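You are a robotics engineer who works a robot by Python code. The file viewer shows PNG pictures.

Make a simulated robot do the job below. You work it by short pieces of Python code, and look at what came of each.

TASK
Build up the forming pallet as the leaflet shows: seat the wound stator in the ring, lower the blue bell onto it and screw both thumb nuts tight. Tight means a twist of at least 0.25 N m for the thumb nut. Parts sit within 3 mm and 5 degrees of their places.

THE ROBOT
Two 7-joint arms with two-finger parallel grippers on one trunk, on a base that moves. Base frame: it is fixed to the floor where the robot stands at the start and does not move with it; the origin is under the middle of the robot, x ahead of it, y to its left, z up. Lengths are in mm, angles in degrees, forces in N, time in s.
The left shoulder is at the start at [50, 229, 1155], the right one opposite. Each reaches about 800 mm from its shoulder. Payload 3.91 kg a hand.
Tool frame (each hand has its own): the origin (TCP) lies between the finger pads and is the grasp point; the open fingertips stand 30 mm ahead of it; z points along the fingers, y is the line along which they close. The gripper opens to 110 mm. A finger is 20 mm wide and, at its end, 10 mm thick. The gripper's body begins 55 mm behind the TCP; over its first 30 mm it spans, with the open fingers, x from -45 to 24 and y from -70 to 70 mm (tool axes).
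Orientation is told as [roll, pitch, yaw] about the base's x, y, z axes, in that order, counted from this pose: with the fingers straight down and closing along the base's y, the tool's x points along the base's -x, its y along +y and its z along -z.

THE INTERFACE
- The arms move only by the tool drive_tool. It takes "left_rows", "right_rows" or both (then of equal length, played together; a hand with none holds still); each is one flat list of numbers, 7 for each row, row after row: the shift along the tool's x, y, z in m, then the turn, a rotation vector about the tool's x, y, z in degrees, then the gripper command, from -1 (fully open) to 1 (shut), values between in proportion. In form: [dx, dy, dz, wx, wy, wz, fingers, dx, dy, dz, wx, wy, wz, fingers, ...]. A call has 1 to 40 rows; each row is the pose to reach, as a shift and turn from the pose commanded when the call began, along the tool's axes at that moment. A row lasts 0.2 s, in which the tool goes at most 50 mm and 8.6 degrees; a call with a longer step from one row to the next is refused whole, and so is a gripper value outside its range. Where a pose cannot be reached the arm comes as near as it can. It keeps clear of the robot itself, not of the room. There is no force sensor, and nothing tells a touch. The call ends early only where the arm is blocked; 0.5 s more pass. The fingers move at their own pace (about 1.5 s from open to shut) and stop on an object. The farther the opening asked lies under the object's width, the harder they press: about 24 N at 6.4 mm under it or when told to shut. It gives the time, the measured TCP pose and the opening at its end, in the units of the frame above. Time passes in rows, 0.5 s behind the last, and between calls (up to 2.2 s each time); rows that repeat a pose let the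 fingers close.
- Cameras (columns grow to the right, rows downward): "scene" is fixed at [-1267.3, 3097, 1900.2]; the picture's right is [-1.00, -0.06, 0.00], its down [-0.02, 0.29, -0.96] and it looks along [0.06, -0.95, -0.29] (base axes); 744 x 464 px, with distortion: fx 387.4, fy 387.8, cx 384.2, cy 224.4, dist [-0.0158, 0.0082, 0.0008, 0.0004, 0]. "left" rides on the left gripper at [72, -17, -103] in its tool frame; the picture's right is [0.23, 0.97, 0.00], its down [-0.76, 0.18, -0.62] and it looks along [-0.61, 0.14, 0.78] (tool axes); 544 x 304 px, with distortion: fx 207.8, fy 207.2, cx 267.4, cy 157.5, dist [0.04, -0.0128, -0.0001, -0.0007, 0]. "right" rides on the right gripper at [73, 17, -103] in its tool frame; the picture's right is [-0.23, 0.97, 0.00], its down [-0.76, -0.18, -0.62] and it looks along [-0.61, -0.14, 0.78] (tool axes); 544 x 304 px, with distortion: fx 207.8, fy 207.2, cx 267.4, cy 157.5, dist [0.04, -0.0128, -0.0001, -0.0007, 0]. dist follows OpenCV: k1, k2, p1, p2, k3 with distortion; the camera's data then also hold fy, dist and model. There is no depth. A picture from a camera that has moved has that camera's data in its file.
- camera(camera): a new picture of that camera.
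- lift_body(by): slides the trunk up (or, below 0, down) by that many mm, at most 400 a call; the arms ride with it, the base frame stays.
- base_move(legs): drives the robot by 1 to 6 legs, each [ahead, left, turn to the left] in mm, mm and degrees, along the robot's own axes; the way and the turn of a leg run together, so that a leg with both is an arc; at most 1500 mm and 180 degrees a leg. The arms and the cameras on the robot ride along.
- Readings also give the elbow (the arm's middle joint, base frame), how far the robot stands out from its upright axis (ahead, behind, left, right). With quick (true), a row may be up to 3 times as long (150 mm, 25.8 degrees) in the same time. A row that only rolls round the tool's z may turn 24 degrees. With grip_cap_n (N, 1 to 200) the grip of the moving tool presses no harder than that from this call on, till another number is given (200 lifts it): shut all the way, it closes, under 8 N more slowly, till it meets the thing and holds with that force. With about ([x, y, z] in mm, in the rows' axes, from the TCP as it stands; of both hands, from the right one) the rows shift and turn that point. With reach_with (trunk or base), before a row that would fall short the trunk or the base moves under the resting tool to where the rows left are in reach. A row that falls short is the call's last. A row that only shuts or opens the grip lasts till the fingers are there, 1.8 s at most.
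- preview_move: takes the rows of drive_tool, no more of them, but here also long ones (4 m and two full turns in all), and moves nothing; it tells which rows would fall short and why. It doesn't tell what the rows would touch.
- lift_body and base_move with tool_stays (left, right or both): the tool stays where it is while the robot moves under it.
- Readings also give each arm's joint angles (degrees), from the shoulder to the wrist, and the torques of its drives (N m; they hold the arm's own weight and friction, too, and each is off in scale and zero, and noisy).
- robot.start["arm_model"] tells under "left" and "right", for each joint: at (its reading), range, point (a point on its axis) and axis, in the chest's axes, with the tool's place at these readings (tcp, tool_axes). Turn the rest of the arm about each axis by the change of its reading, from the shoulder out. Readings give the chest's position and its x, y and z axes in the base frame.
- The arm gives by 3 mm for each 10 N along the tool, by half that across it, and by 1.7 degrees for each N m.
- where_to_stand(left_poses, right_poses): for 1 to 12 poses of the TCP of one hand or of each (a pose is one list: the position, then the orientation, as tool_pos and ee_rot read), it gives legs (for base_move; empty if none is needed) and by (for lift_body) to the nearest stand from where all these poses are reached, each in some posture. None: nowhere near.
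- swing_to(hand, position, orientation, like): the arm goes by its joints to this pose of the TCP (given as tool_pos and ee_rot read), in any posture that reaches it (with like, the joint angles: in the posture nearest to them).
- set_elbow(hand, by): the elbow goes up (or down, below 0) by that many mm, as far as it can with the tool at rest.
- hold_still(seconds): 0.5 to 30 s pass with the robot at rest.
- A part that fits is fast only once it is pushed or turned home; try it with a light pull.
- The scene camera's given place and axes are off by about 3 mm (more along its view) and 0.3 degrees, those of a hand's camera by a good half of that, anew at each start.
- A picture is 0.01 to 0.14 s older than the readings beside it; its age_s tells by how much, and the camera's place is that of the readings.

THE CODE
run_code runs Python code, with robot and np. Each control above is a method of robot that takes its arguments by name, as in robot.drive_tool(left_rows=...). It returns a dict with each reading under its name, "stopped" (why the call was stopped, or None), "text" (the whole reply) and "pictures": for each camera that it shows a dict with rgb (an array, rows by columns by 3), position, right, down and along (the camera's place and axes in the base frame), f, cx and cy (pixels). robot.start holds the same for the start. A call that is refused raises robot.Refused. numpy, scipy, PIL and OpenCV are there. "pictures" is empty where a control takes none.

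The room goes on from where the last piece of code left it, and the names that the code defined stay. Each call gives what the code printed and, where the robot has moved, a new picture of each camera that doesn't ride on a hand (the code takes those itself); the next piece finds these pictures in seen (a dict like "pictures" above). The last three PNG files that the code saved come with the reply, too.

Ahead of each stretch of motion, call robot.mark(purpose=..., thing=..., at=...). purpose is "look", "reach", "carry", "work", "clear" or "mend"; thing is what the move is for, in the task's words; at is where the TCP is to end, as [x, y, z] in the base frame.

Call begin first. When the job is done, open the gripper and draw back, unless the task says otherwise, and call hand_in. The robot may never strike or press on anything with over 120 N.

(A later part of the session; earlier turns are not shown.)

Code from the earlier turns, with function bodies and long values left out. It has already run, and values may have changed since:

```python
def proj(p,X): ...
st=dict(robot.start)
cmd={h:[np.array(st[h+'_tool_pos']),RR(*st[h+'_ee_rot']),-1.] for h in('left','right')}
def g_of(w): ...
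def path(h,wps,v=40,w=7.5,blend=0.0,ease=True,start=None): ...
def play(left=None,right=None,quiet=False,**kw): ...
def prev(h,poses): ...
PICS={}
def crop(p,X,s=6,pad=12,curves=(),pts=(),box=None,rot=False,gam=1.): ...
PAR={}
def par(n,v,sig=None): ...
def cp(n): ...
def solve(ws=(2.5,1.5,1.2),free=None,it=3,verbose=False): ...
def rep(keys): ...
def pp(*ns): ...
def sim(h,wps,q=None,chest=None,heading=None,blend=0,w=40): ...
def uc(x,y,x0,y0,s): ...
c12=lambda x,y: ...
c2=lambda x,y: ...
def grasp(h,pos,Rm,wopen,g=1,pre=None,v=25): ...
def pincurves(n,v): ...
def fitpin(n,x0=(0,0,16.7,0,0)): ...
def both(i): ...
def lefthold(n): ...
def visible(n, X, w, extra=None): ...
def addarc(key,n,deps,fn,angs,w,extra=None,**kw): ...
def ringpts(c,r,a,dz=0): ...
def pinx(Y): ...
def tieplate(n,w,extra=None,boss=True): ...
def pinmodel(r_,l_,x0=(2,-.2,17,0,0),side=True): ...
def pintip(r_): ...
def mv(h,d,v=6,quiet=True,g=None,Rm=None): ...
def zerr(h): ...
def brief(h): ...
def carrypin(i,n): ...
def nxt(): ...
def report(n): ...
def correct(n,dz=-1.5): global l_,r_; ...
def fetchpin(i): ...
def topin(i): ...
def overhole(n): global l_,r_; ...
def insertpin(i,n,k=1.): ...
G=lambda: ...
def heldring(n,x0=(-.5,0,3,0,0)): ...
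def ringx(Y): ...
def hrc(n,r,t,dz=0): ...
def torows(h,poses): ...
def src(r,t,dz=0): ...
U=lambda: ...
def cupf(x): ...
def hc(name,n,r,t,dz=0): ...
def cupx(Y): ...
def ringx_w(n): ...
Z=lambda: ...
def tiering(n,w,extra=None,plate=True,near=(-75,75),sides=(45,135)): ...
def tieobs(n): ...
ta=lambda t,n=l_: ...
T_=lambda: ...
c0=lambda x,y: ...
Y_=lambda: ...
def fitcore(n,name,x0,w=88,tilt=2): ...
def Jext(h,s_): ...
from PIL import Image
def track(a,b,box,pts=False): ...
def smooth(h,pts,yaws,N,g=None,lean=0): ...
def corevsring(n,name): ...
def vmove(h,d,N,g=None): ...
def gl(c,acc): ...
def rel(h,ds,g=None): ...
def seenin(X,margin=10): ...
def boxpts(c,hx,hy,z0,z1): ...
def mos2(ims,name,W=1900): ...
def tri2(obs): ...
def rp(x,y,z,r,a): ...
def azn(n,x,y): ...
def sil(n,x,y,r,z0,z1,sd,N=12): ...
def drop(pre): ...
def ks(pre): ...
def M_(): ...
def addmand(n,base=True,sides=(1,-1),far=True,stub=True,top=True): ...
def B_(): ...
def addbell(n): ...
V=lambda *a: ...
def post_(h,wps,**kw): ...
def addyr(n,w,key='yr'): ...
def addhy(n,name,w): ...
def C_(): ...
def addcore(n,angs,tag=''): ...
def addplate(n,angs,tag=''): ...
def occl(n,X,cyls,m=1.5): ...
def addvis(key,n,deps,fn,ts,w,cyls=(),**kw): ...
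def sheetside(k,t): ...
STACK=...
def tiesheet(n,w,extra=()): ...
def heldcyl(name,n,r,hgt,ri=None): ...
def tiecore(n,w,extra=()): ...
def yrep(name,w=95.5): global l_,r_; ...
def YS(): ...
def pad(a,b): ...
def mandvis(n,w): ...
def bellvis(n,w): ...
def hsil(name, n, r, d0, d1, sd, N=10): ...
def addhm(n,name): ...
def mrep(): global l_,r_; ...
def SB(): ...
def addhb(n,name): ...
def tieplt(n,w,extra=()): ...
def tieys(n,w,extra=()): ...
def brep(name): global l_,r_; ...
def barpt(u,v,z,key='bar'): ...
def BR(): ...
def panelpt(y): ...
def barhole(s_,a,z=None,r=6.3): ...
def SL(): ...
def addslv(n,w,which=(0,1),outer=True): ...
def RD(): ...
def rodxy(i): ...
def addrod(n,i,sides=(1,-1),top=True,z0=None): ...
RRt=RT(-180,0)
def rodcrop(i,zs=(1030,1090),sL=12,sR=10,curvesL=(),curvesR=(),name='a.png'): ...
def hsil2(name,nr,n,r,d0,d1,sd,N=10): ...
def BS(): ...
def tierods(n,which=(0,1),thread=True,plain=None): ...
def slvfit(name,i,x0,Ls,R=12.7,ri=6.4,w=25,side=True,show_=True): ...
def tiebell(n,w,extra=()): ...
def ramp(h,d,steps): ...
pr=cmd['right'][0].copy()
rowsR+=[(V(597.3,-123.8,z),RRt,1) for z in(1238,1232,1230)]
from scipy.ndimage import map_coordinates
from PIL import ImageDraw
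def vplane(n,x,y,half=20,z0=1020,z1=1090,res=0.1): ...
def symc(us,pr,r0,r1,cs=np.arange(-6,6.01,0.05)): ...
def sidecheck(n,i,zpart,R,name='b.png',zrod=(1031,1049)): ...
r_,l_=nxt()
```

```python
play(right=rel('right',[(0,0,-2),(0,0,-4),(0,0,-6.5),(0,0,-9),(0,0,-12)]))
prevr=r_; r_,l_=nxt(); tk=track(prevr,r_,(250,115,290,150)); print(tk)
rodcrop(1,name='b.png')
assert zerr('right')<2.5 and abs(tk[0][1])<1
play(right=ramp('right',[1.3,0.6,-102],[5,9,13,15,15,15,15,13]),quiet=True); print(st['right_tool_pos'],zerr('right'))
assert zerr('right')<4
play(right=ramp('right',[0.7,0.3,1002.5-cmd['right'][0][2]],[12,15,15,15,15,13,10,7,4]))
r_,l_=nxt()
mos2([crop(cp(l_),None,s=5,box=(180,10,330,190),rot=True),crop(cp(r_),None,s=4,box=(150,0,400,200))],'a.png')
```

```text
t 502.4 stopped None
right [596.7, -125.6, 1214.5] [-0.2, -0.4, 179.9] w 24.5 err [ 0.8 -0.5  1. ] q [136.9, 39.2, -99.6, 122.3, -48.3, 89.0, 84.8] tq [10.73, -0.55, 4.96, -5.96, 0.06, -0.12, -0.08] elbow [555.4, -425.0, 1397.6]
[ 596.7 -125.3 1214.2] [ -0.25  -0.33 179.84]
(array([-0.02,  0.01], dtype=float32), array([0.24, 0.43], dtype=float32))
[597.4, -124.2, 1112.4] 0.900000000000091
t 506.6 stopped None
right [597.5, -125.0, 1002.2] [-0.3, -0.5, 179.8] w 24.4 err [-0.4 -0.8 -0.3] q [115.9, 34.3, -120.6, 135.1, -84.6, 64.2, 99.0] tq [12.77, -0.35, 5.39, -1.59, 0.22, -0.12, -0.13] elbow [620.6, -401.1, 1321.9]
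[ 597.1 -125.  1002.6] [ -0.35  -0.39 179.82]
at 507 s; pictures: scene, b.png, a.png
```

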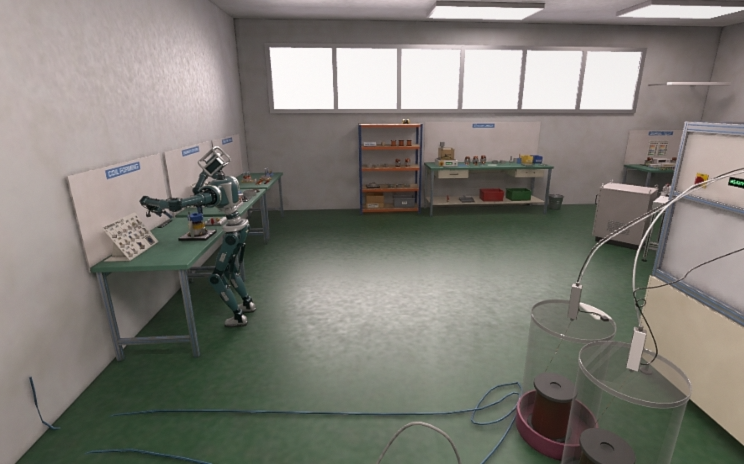

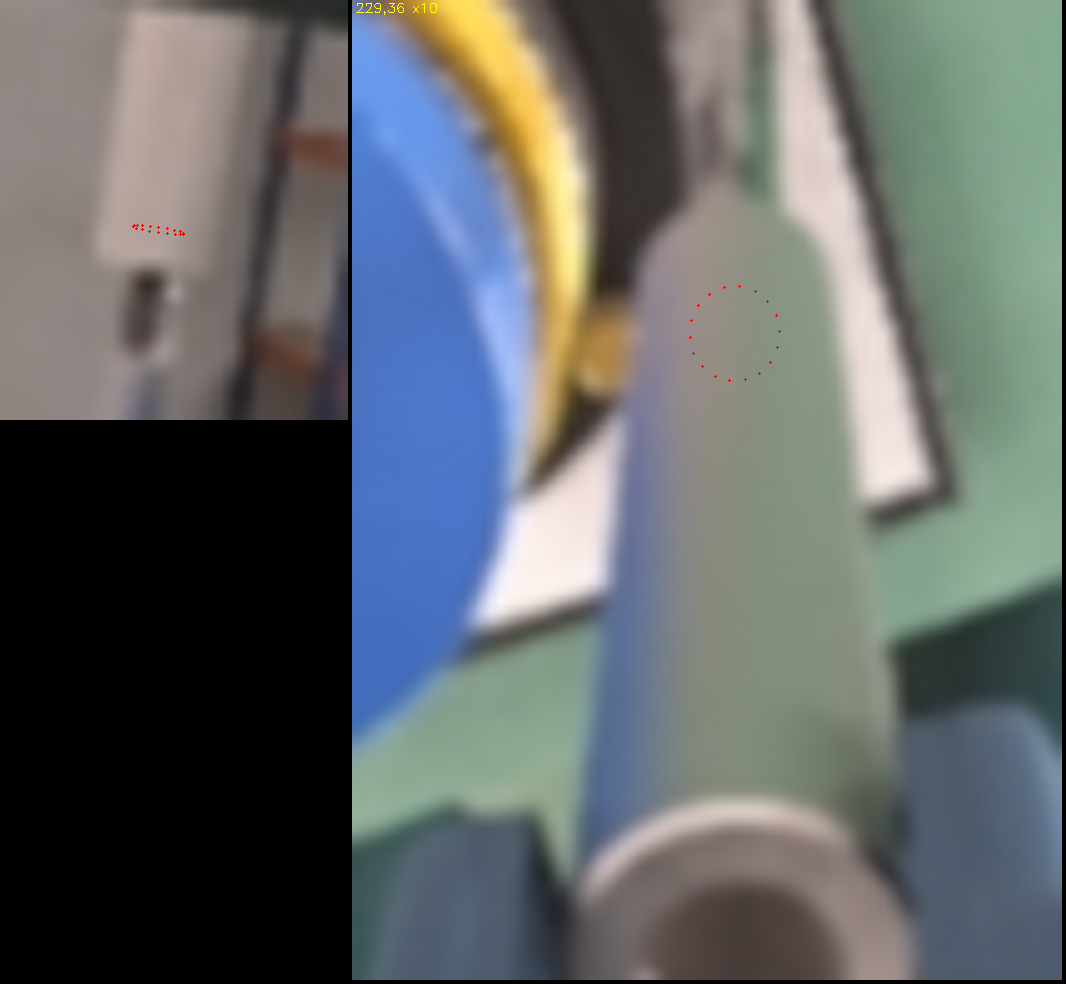

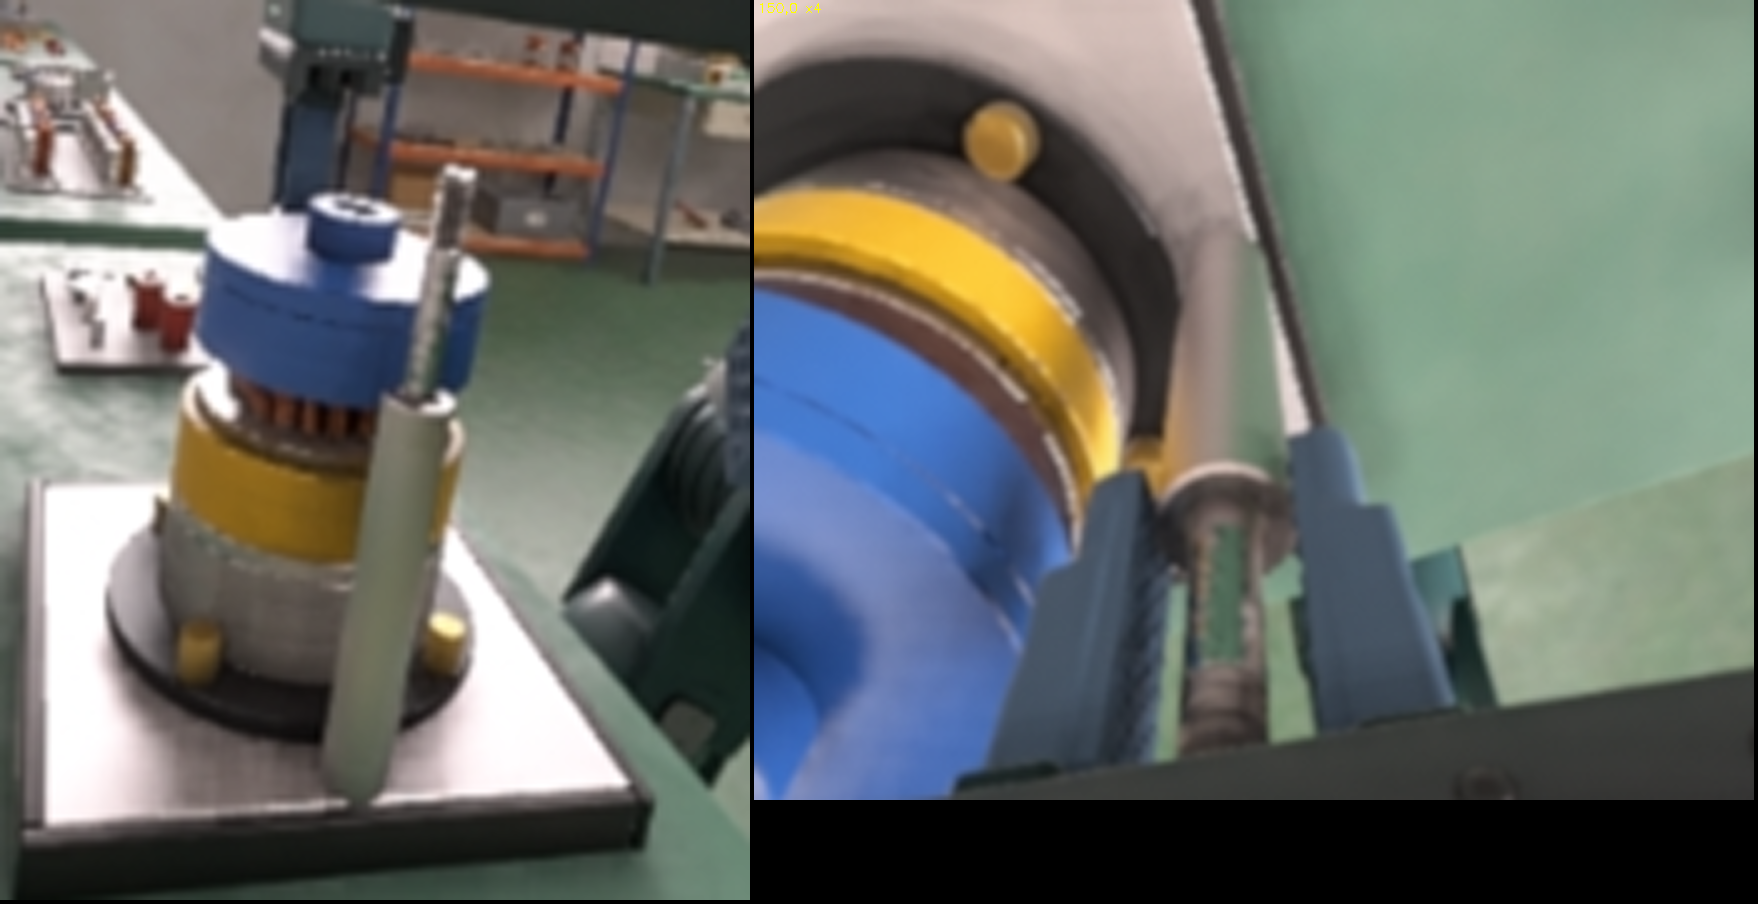

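```python
robot.mark(purpose='reach',thing='red sleeve',at=[628.5,-368,862])
rowsR=rel('right',[(0,0,0,g_of(32)),(0,0,0,g_of(32)),(0,0,6,g_of(34)),(0,0,26,g_of(36))])
rowsR+=path('right',[(V(598,-124,1108),RRt,g_of(36)),(V(620,-230,1108),RRt,g_of(36)),(V(628.5,-368,960),RRt,g_of(36)),(V(628.5,-368,905),RRt,g_of(36))],v=38,blend=25,start=rowsR[-1])
rowsR+=[(V(628.5,-368,900),RRt,g_of(36))]
_=sim('right',[(q[0],q[1],None) for q in rowsR[7:]]); prev('right',rowsR)
play(right=rowsR)
STACK.append((598.3,-124.1,12.7,822,971))
r_,l_=nxt()
par('red',[628.5,-367.9,651.3,-408.4,852,11,6.3],[1,1,1,1,1,1.5,1])
def RE(): return PAR['red']
def addred(n,w,which=(0,1)):
    for i in which:
        addvis(f're{i}i{n}',n,['red'],lambda a,i=i:rp(RE()[2*i],RE()[2*i+1],RE()[4],RE()[6],a),np.arange(0,360,20),w)
        a0,_=azn(n,RE()[2*i],RE()[2*i+1])
        addvis(f're{i}o{n}',n,['red'],lambda a,i=i:rp(RE()[2*i],RE()[2*i+1],RE()[4],RE()[5],a),a0+np.arange(90,271,12),w)
addred(r_,36);addred('r2',110);addred('l63',95);tiesheet(r_,36)
solve(ws=(4,2,1.2),free=['red','dp_'+r_]); pp('red'); rep(ks('re0')+ks('re1')); print(cp(r_)['tcp'].round(1),cmd['right'][0])
mos2([crop(cp(r_),None,s=3.5,box=(0,0,544,240),curves=[rp(*rodxy(1),822.5,12.7,np.arange(0,360,20))]+[rp(RE()[2*i],RE()[2*i+1],RE()[4],RE()[5],np.arange(0,360,20)) for i in(0,1)]) if False else crop(cp(r_),None,s=3,box=(0,0,544,240),curves=[rp(*rodxy(1),822.5,12.7,np.arange(0,360,20))]+[rp(RE()[2*i],RE()[2*i+1],RE()[4],RE()[5],np.arange(0,360,20)) for i in(0,1)])],'a.png')
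```

```text
[ 628. -368.  900.] [   0.    0. -180.] q [ 113.   85. -140.  126. -106.   67.   49.] err 0 elbow [ 434. -561. 1214.] hand {'rodR': -6} arm {}
every row is in reach
t 510.9 stopped None
right [628.0, -366.7, 900.0] [-0.3, -0.6, 179.8] w 36.4 err [-0.5  1.3  0. ] q [105.8, 85.7, -132.2, 126.5, -104.9, 68.3, 48.3] tq [7.15, -1.75, 5.12, 1.16, 0.15, -0.03, -0.12] elbow [431.6, -561.6, 1204.9]
[ 627.8 -366.9  900. ] [ -0.35  -0.48 179.87]
red [ 629.29 -367.23  651.56 -407.54  852.87   11.45    6.38] +- [0.12 0.16 0.11 0.21 0.23 0.09 0.06]
re0ir90#0_r90 n15 0.14/0.20; re0or90#0_r90 n4 -0.12/0.23; re0ir2#0_r2 n17 -0.26/0.27; re0or2#0_r2 n7 0.26/0.26; re0il63#0_l63 n18 -0.06/0.14; re0ol63#0_l63 n4 0.19/0.19; re1ir90#0_r90 n12 0.14/0.14; re1or90#0_r90 n8 -0.10/0.25; re1ir2#0_r2 n18 -0.27/0.27; re1or2#0_r2 n4 0.12/0.12; re1il63#0_l63 n18 -0.06/0.12; re1ol63#0_l63 n5 0.04/0.04
[ 629.2 -366.9  900.3] [ 628.5 -368.   900. ]
at 511 s; pictures: scene, a.png
```

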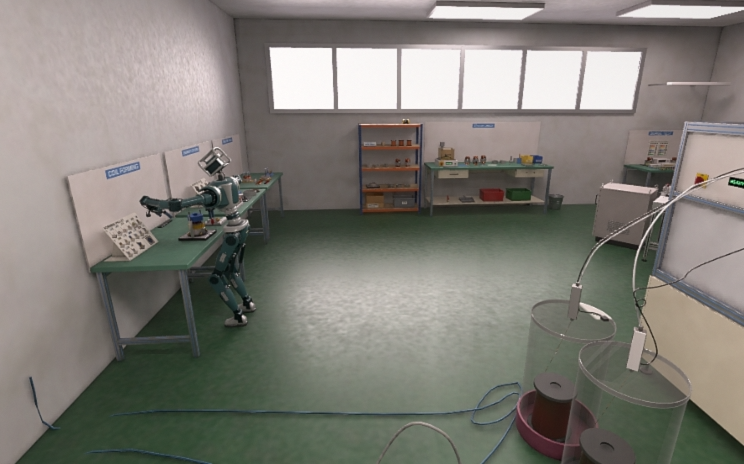

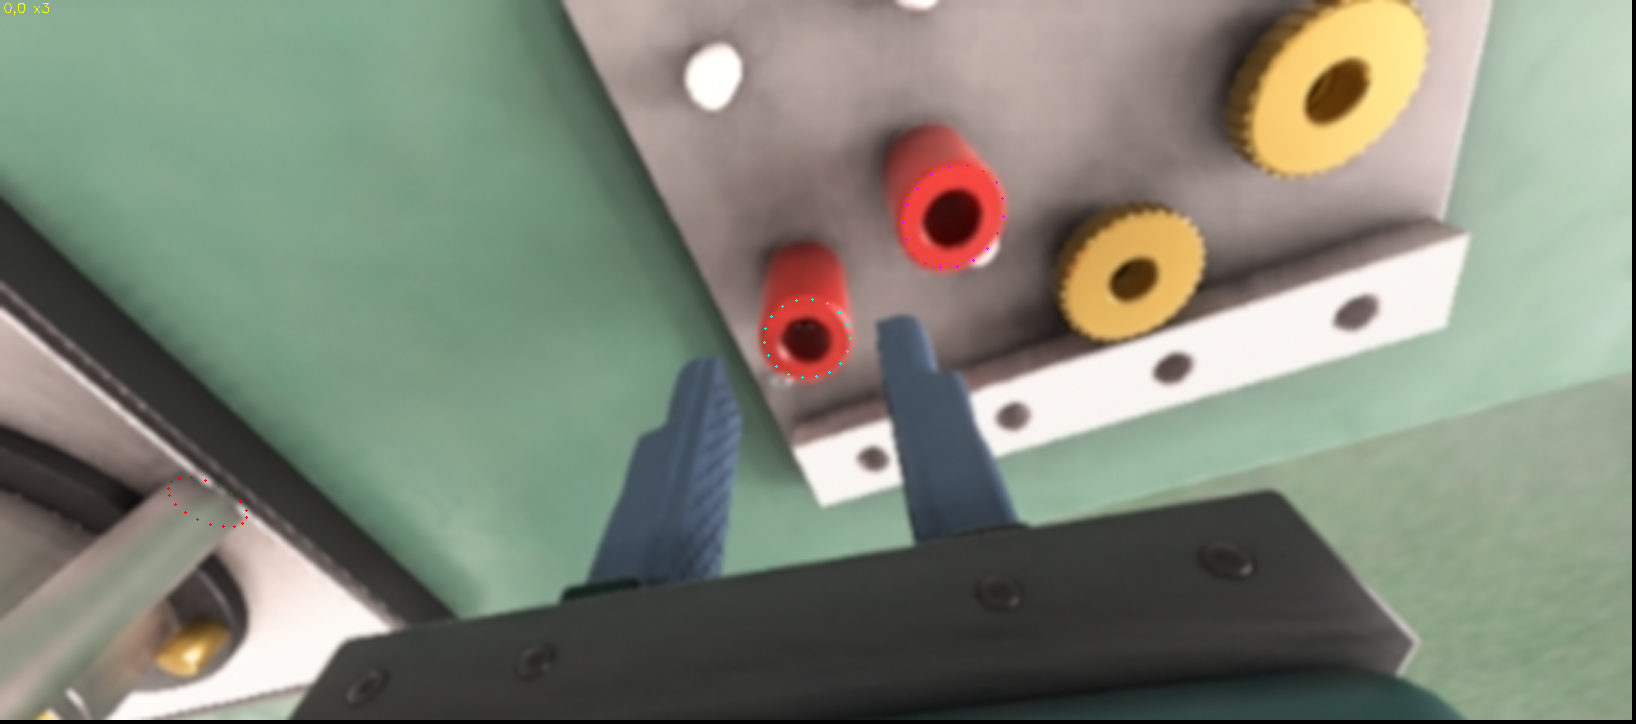

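```python
def griprows(dx,dy,dz,w0,w1):
    return rel('right',[(dx*.5,dy*.5,dz*.15,g_of(w0)),(dx,dy,dz*.45,g_of(w0)),(dx,dy,dz*.74,g_of(w0)),(dx,dy,dz*.93,g_of(w0-2)),(dx,dy,dz,g_of(w1))]+[(dx,dy,dz,1)]*4)
play(right=griprows(0,0,-34,36,30))
assert 20<st['right_width']<25
robot.mark(purpose='carry',thing='red sleeve',at=[582,74,1025])
def carryto(x,y,zh,lift=60,via=(665,-210),zc=1135,Rm=None,g=1):
    Rm=RRt if Rm is None else Rm
    pr=cmd['right'][0].copy()
    rows=rel('right',[(0,0,4),(0,0,14),(0,0,30)])
    rows+=path('right',[(V(pr[0],pr[1],pr[2]+lift+15),cmd['right'][1],g),(V(via[0],via[1],zc),Rm,g),(V(x,y,zc),Rm,g)],v=36,blend=30,start=rows[-1])
    rows+=[(V(x,y,zh+(zc-zh)*a),Rm,g) for a in(0.6,0.25,0.08,0)]
    return rows
rowsR=carryto(581.3,74.6,1114)
print([(int(np.hypot(q[0][0]-598,q[0][1]+124)),int(q[0][2]-54-1053.5)) for q in rowsR[6:]])
play(right=rowsR)
r_,l_=nxt(); slvfit('hr1',0,[0,0,13,0,0],41,R=11.4,w=22,side=False)
sidecheck(l_,0,(1063,1076),11.3)
```

```text
t 513.3 stopped None
right [628.0, -367.1, 865.2] [-0.3, -0.3, 179.8] w 23.7 err [-0.5  0.9 -0.8] q [98.3, 82.7, -131.3, 123.7, -108.5, 62.4, 50.4] tq [6.94, -1.36, 4.65, 1.39, 0.04, -0.13, -0.09] elbow [446.0, -556.8, 1200.7]
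[(200, -107), (179, -80), (160, -53), (141, -26), (124, 0), (105, 20), (78, 27), (51, 27), (40, 27), (55, 27), (83, 27), (115, 27), (148, 27), (182, 27), (199, 27), (199, 19), (199, 11), (199, 8), (199, 6)]
t 518.8 stopped None
right [582.0, 74.6, 1114.6] [-0.3, -0.3, 179.8] w 23.7 err [0.7 0.  0.6] q [117.4, 0.7, -94.9, 103.3, -63.8, 79.7, 104.3] tq [12.49, 2.57, 5.49, -3.38, 0.01, -0.11, -0.09] elbow [634.9, -218.2, 1348.5]
[ 581.8   74.9 1115. ] [ -0.28  -0.2  179.85]
hr1 [ 4.83  0.72  6.58 -0.12 -0.63] +- [0.4  0.13 0.57 0.24 0.38]
hr1_i_r91 n18 -0.13/0.22; hr1_o_r91 n9 -0.19/0.30; hr1_s1_r91 n12 0.41/0.60; hr1_s-1_r91 n12 -0.16/0.16; hr1_b_r91 n12 0.04/0.16; rq0s1_l91 n5 -0.20/0.20; rq0s-1_l91 n8 0.54/0.61
top [ 587.3   73.1 1109. ] foot [ 586.8   73.1 1068. ] off [ 4.6 -0.5] (own cam only [ 4.6 -0.5] ) gap 14.6 cmd [ 581.3   74.6 1114. ] dp [ 1.   -1.52  0.21 -0.04  0.1   0.03]
side: rod -1.15 part -1.75 diff -0.6 along [-0.94  0.33]
at 519 s; pictures: scene, a.png, b.png
```

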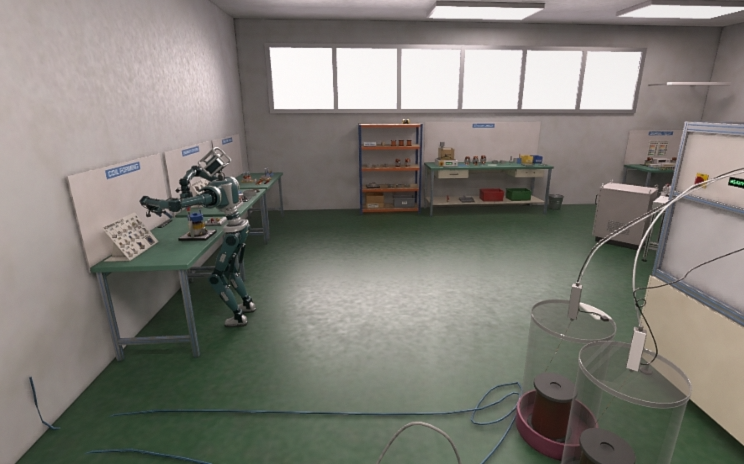

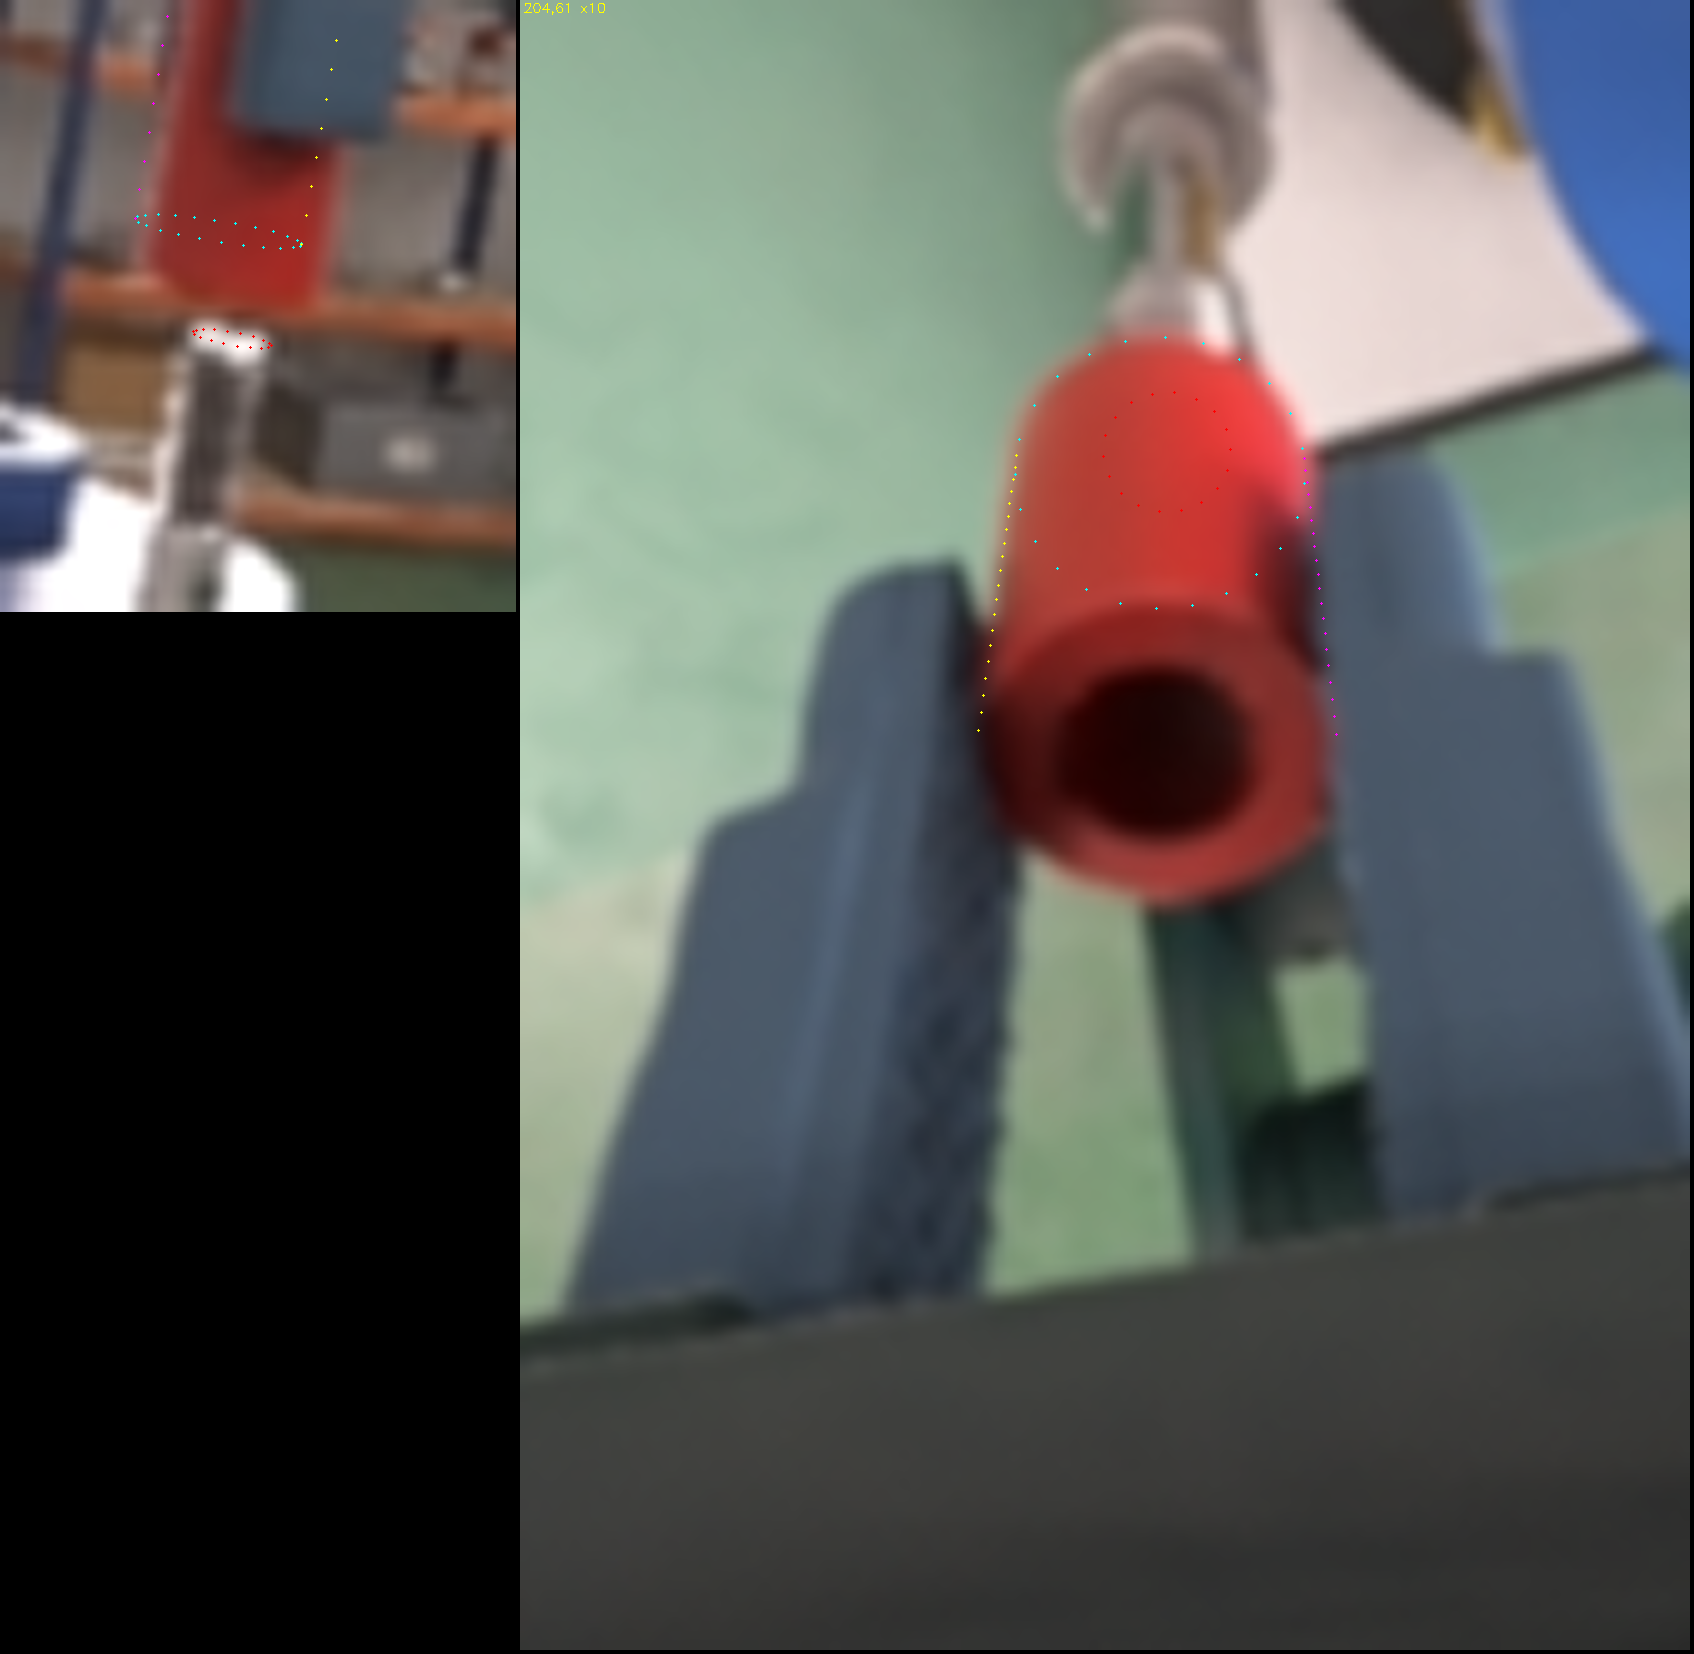

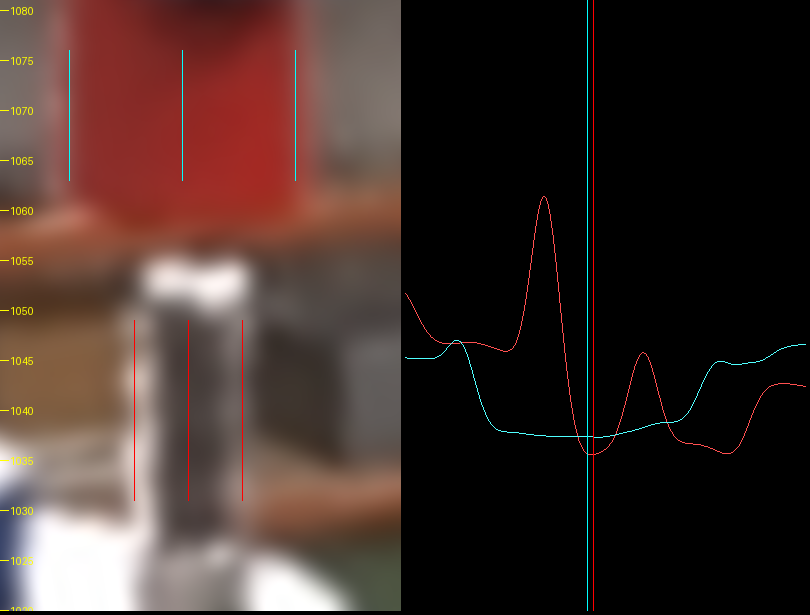

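```python
play(right=rel('right',[(-0.6,-0.4,-1.5),(-0.7,-0.5,-3.5),(-0.7,-0.5,-5.5),(-0.7,-0.5,-7.5),(-0.7,-0.5,-10),(-0.7,-0.5,-13)]))
prevr=r_; r_,l_=nxt(); tk=track(prevr,r_,(250,115,290,150)); print(tk)
rodcrop(0,name='b.png',sR=5)
assert zerr('right')<2.5 and abs(tk[0][1])<1
play(right=ramp('right',[0,0,1023.5-cmd['right'][0][2]],[6,11,14,14,12,9,6,3.5,2]))
r_,l_=nxt()
mos2([crop(cp(l_),None,s=5,box=(180,10,330,190),rot=True),crop(cp(r_),None,s=4,box=(150,0,400,200))],'a.png')
```

```text
t 520.3 stopped None
right [580.8, 73.3, 1102.7] [-0.3, -0.3, 179.8] w 23.7 err [ 0.2 -0.8  1.7] q [116.4, 0.3, -96.2, 104.2, -65.1, 78.2, 105.0] tq [12.72, 2.08, 5.53, -3.17, 0.0, -0.14, -0.07] elbow [640.8, -219.1, 1345.5]
[ 580.7   73.5 1102.9] [ -0.29  -0.27 179.85]
(array([0.04, 0.37], dtype=float32), array([0.27, 0.41], dtype=float32))
t 522.3 stopped None
right [580.0, 74.4, 1027.1] [-0.3, -0.2, 179.8] w 23.7 err [-0.6  0.3  3.6] q [110.3, -2.1, -104.1, 106.4, -73.6, 70.5, 108.4] tq [9.79, 0.96, 3.39, -1.77, 0.14, -0.32, -0.14] elbow [652.2, -203.3, 1312.5]
[ 580.3   74.7 1028. ] [-3.3000e-01 -1.7000e-01  1.7979e+02]
at 522 s; pictures: scene, b.png, a.png
```

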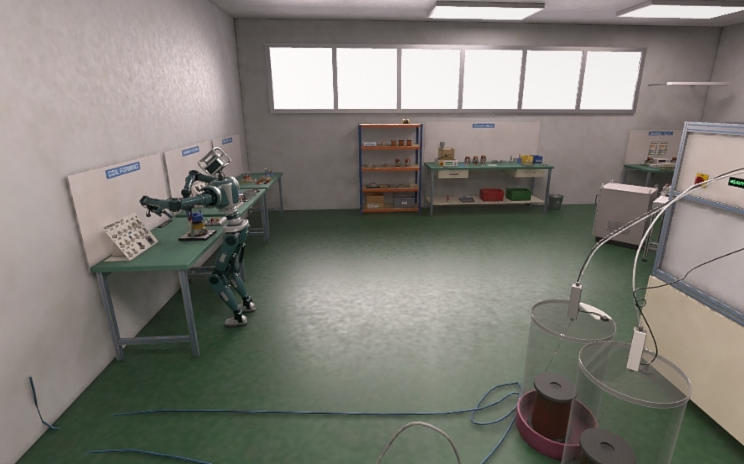

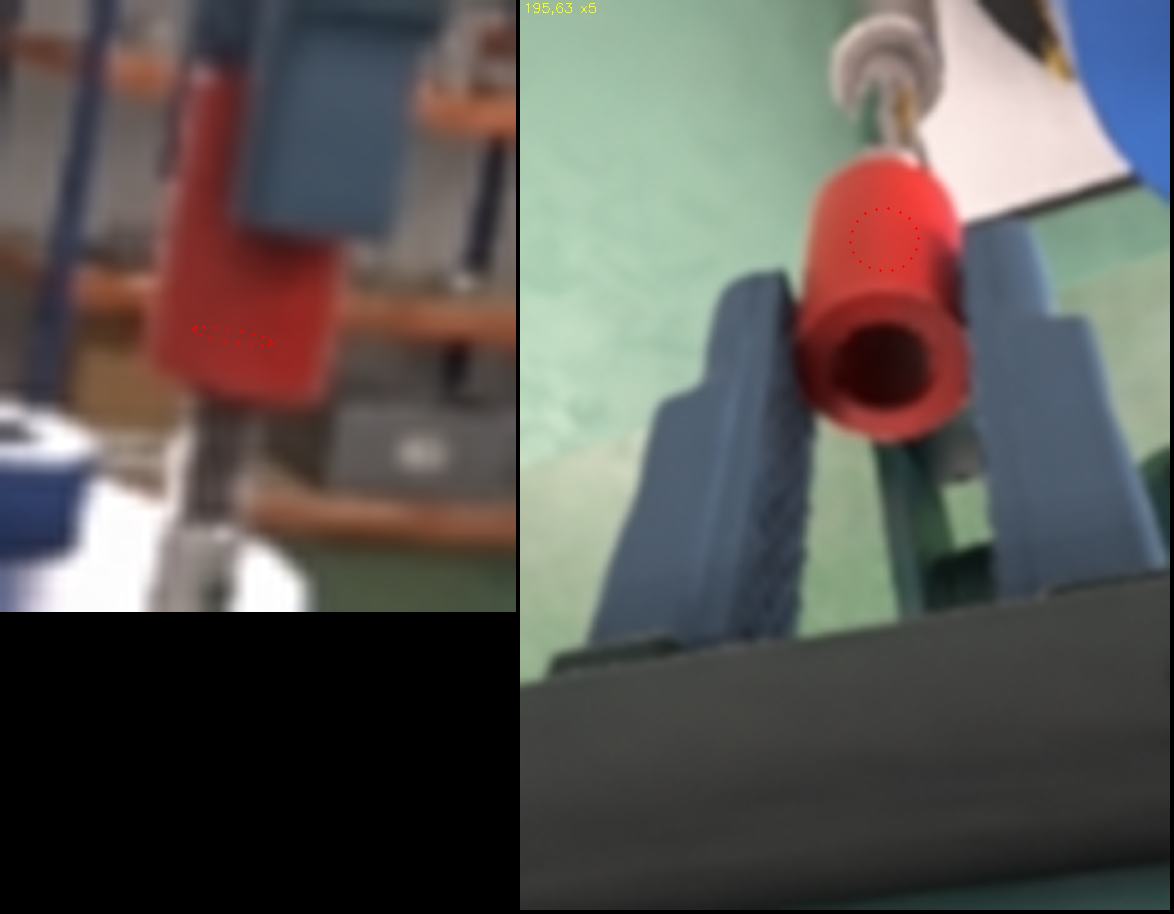

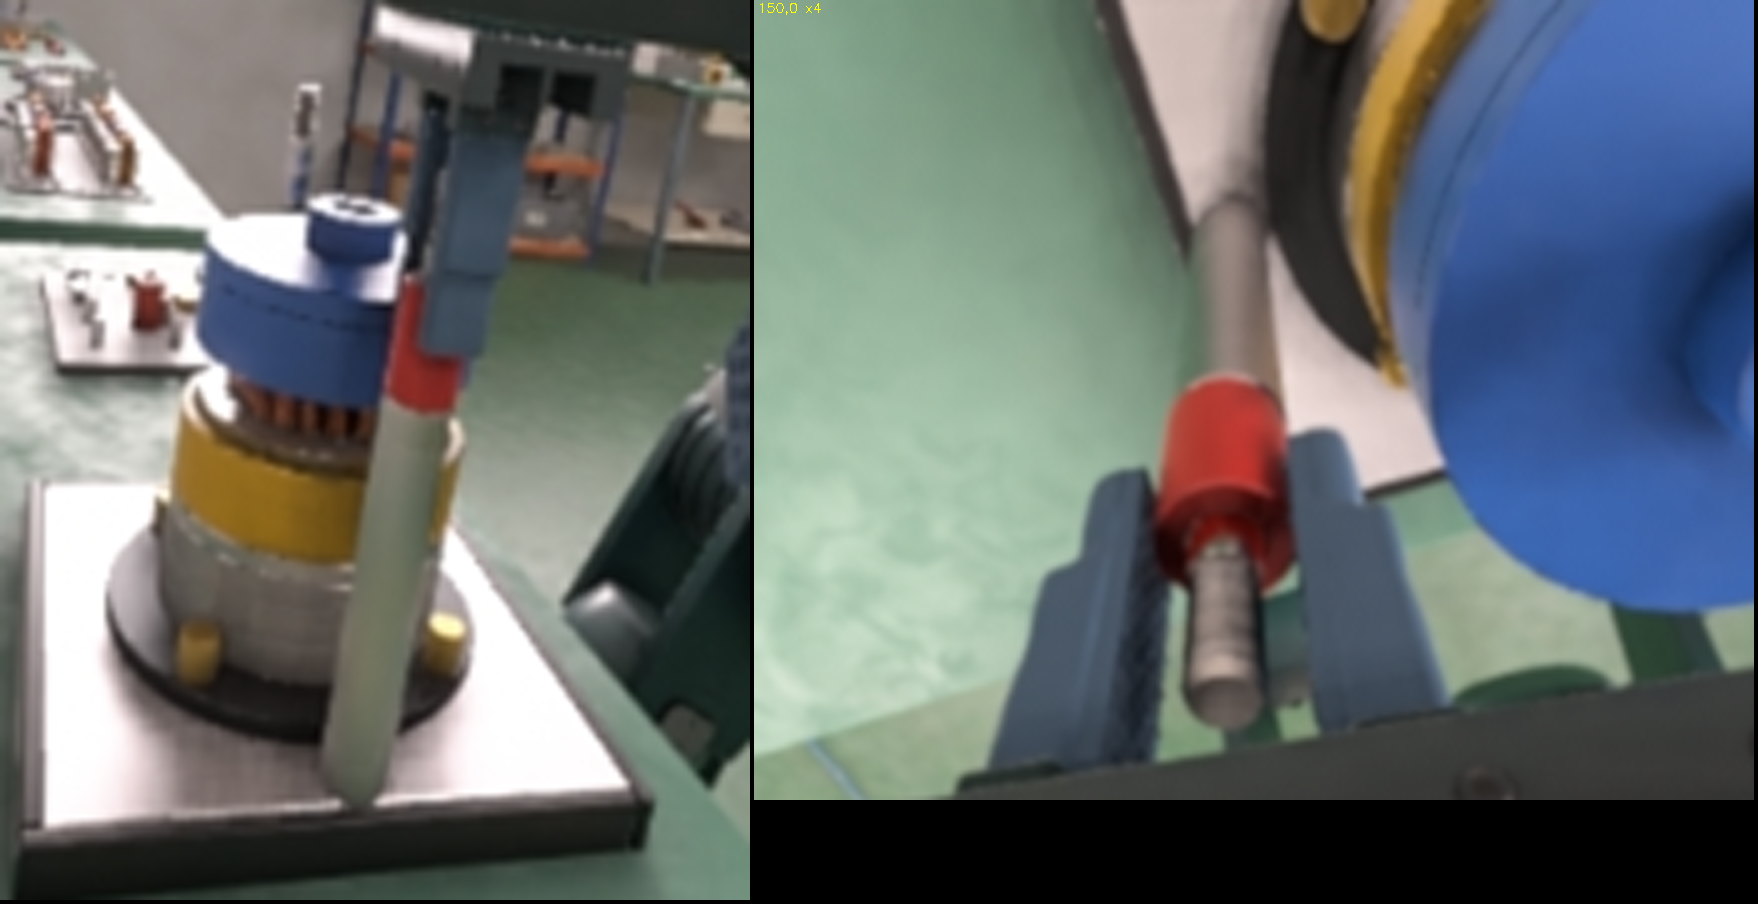

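```python
print(tri2([('r2',uc(705,181,0,0,3)),('r3',uc(657,885-784,0,0,3)),('l63',uc(170,462,420,90,7))]))
robot.mark(purpose='reach',thing='red sleeve',at=[651.5,-407.5,866])
rowsR=rel('right',[(0,0,2.5,g_of(32)),(0,0,3.5,g_of(32)),(0,0,10,g_of(34)),(0,0,30,g_of(36))])
rowsR+=path('right',[(V(581,74,1108),RRt,g_of(36)),(V(660,-190,1108),RRt,g_of(36)),(V(651,-408.2,970),RRt,g_of(36)),(V(651,-408.2,905),RRt,g_of(36))],v=40,blend=25,start=rowsR[-1])
rowsR+=[(V(651,-408.2,900),RRt,g_of(36))]
_=sim('right',[(q[0],q[1],None) for q in rowsR[7:]])
play(right=rowsR)
STACK.append((582.2,73.7,12.7,971,1015))
r_,l_=nxt()
addvis(f're1i{r_}',r_,['red'],lambda a:rp(RE()[2],RE()[3],RE()[4],RE()[6],a),np.arange(0,360,20),36)
solve(ws=(4,2,1.2),free=['dp_'+r_]); print(cp(r_)['tcp'].round(1),cmd['right'][0])
mos2([crop(cp(r_),None,s=3,box=(0,0,544,240),curves=[rp(RE()[2],RE()[3],RE()[4],RE()[6],np.arange(0,360,20))])],'a.png')
```

```text
(array([ 635.95428306, -416.65305359,  833.66416291]), [[0.1, 0.4], [-0.1, -0.4], [-0.1, -0.0]])
[ 651. -408.  900.] [   0.    0. -180.] q [ 101.   88. -125.  119. -102.   69.   38.] err 0 elbow [ 420. -564. 1202.] hand {'rodL': -6, 'rodR': 27} arm {}
t 527.3 stopped None
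right [650.8, -408.5, 899.4] [-0.3, -0.3, 179.8] w 35.6 err [-0.2 -0.3 -0.6] q [94.4, 87.9, -118.7, 118.7, -101.8, 68.9, 38.3] tq [6.55, -0.78, 5.19, 0.83, 0.01, -0.1, -0.07] elbow [421.8, -564.2, 1200.6]
[ 651.  -407.6  898.9] [ -0.27  -0.25 179.79]
[ 651.6 -407.4  898.7] [ 651.  -408.2  900. ]
at 527 s; pictures: scene, a.png
```

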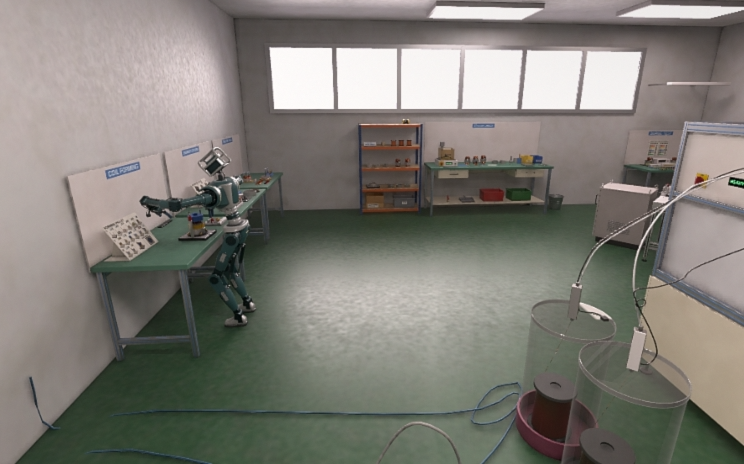

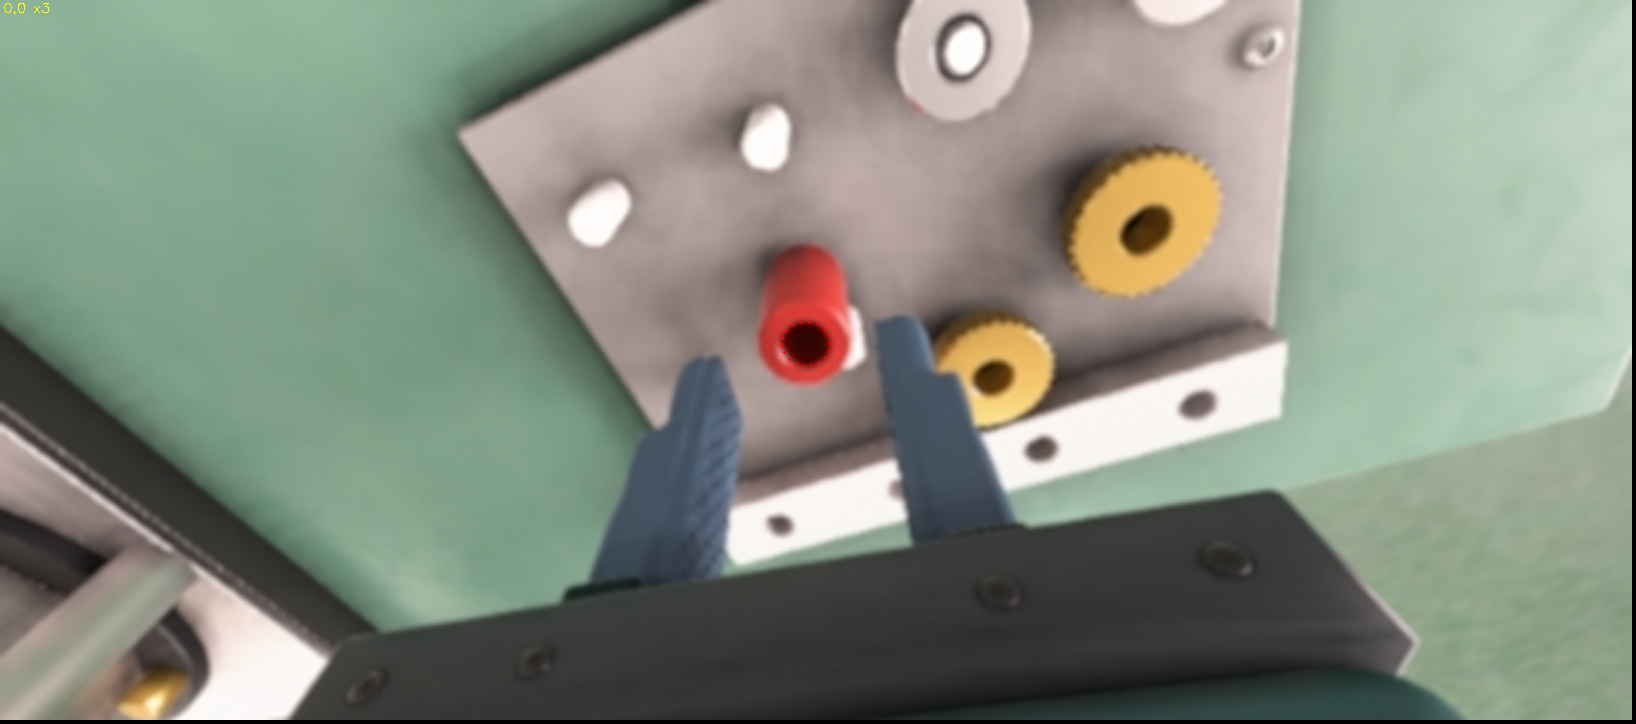

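```python
play(right=griprows(0,0,-29.5,36,30))
assert 21<st['right_width']<26
zg=st['right_tool_pos'][2]
robot.mark(purpose='carry',thing='red sleeve',at=[598,-124,1031])
rowsR=carryto(597.0,-124.5,1117,via=(630,-240))
print([(int(np.hypot(q[0][0]-598,q[0][1]+124)),int(q[0][2]-57-1053.5)) for q in rowsR[6:]])
play(right=rowsR)
r_,l_=nxt(); slvfit('hr2',1,[0,0,16.5,0,0],41,R=12.1,ri=6.3,w=23,side=False,show_=False)
rodcrop(1,sR=6,curvesR=[hc('hr2',r_,12.1,np.arange(0,360,15.),41)]+[sil(r_,*rodxy(1),5.4,1000,1053,sd,12) for sd in(1,-1)])
sidecheck(l_,1,(1063,1076),11.8)
```

```text
t 529.7 stopped None
right [649.8, -407.3, 870.4] [-0.2, -0.3, 179.8] w 23.8 err [-1.2  0.9 -0.1] q [90.7, 85.6, -120.6, 116.3, -103.9, 63.6, 39.2] tq [6.76, 0.41, 4.81, 0.73, 0.02, 0.03, -0.09] elbow [430.9, -562.1, 1202.2]
[(237, -107), (214, -81), (191, -55), (168, -29), (144, -3), (119, 17), (87, 24), (52, 24), (17, 24), (1, 24), (1, 17), (1, 11), (1, 7), (1, 6)]
t 534.0 stopped None
right [597.8, -125.5, 1118.5] [-0.1, -0.3, 179.8] w 23.8 err [ 0.8 -1.   1.5] q [118.1, 40.6, -96.3, 131.4, -65.6, 85.2, 93.8] tq [10.95, -0.45, 4.62, -3.11, 0.01, -0.1, -0.12] elbow [600.6, -423.2, 1323.3]
[ 598.  -125.  1118.4] [-1.4000e-01 -3.3000e-01  1.7981e+02]
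hr2 [ 2.17 -0.07 17.2  -0.4  -0.46] +- [0.4  0.13 0.61 0.25 0.39]
hr2_i_r95 n17 0.11/0.17; hr2_o_r95 n8 0.22/0.22; hr2_s1_r95 n12 0.31/0.37; hr2_s-1_r95 n12 -0.18/0.18; hr2_b_r95 n13 0.22/0.22; rq1s1_l95 n5 -1.50/1.50; rq1s-1_l95 n8 0.13/0.19
top [ 599.8 -124.2 1099.7] foot [ 599.2 -124.4 1058.7] off [ 0.9 -0.3] (own cam only [ 0.9 -0.3] ) gap 5.2 cmd [ 597.  -124.5 1117. ] dp [-0.43  0.23 -1.44 -0.   -0.02 -0.16]
side: rod -1.95 part -1.65 diff 0.3 along [-0.98  0.18]
at 534 s; pictures: scene, a.png, b.png
```

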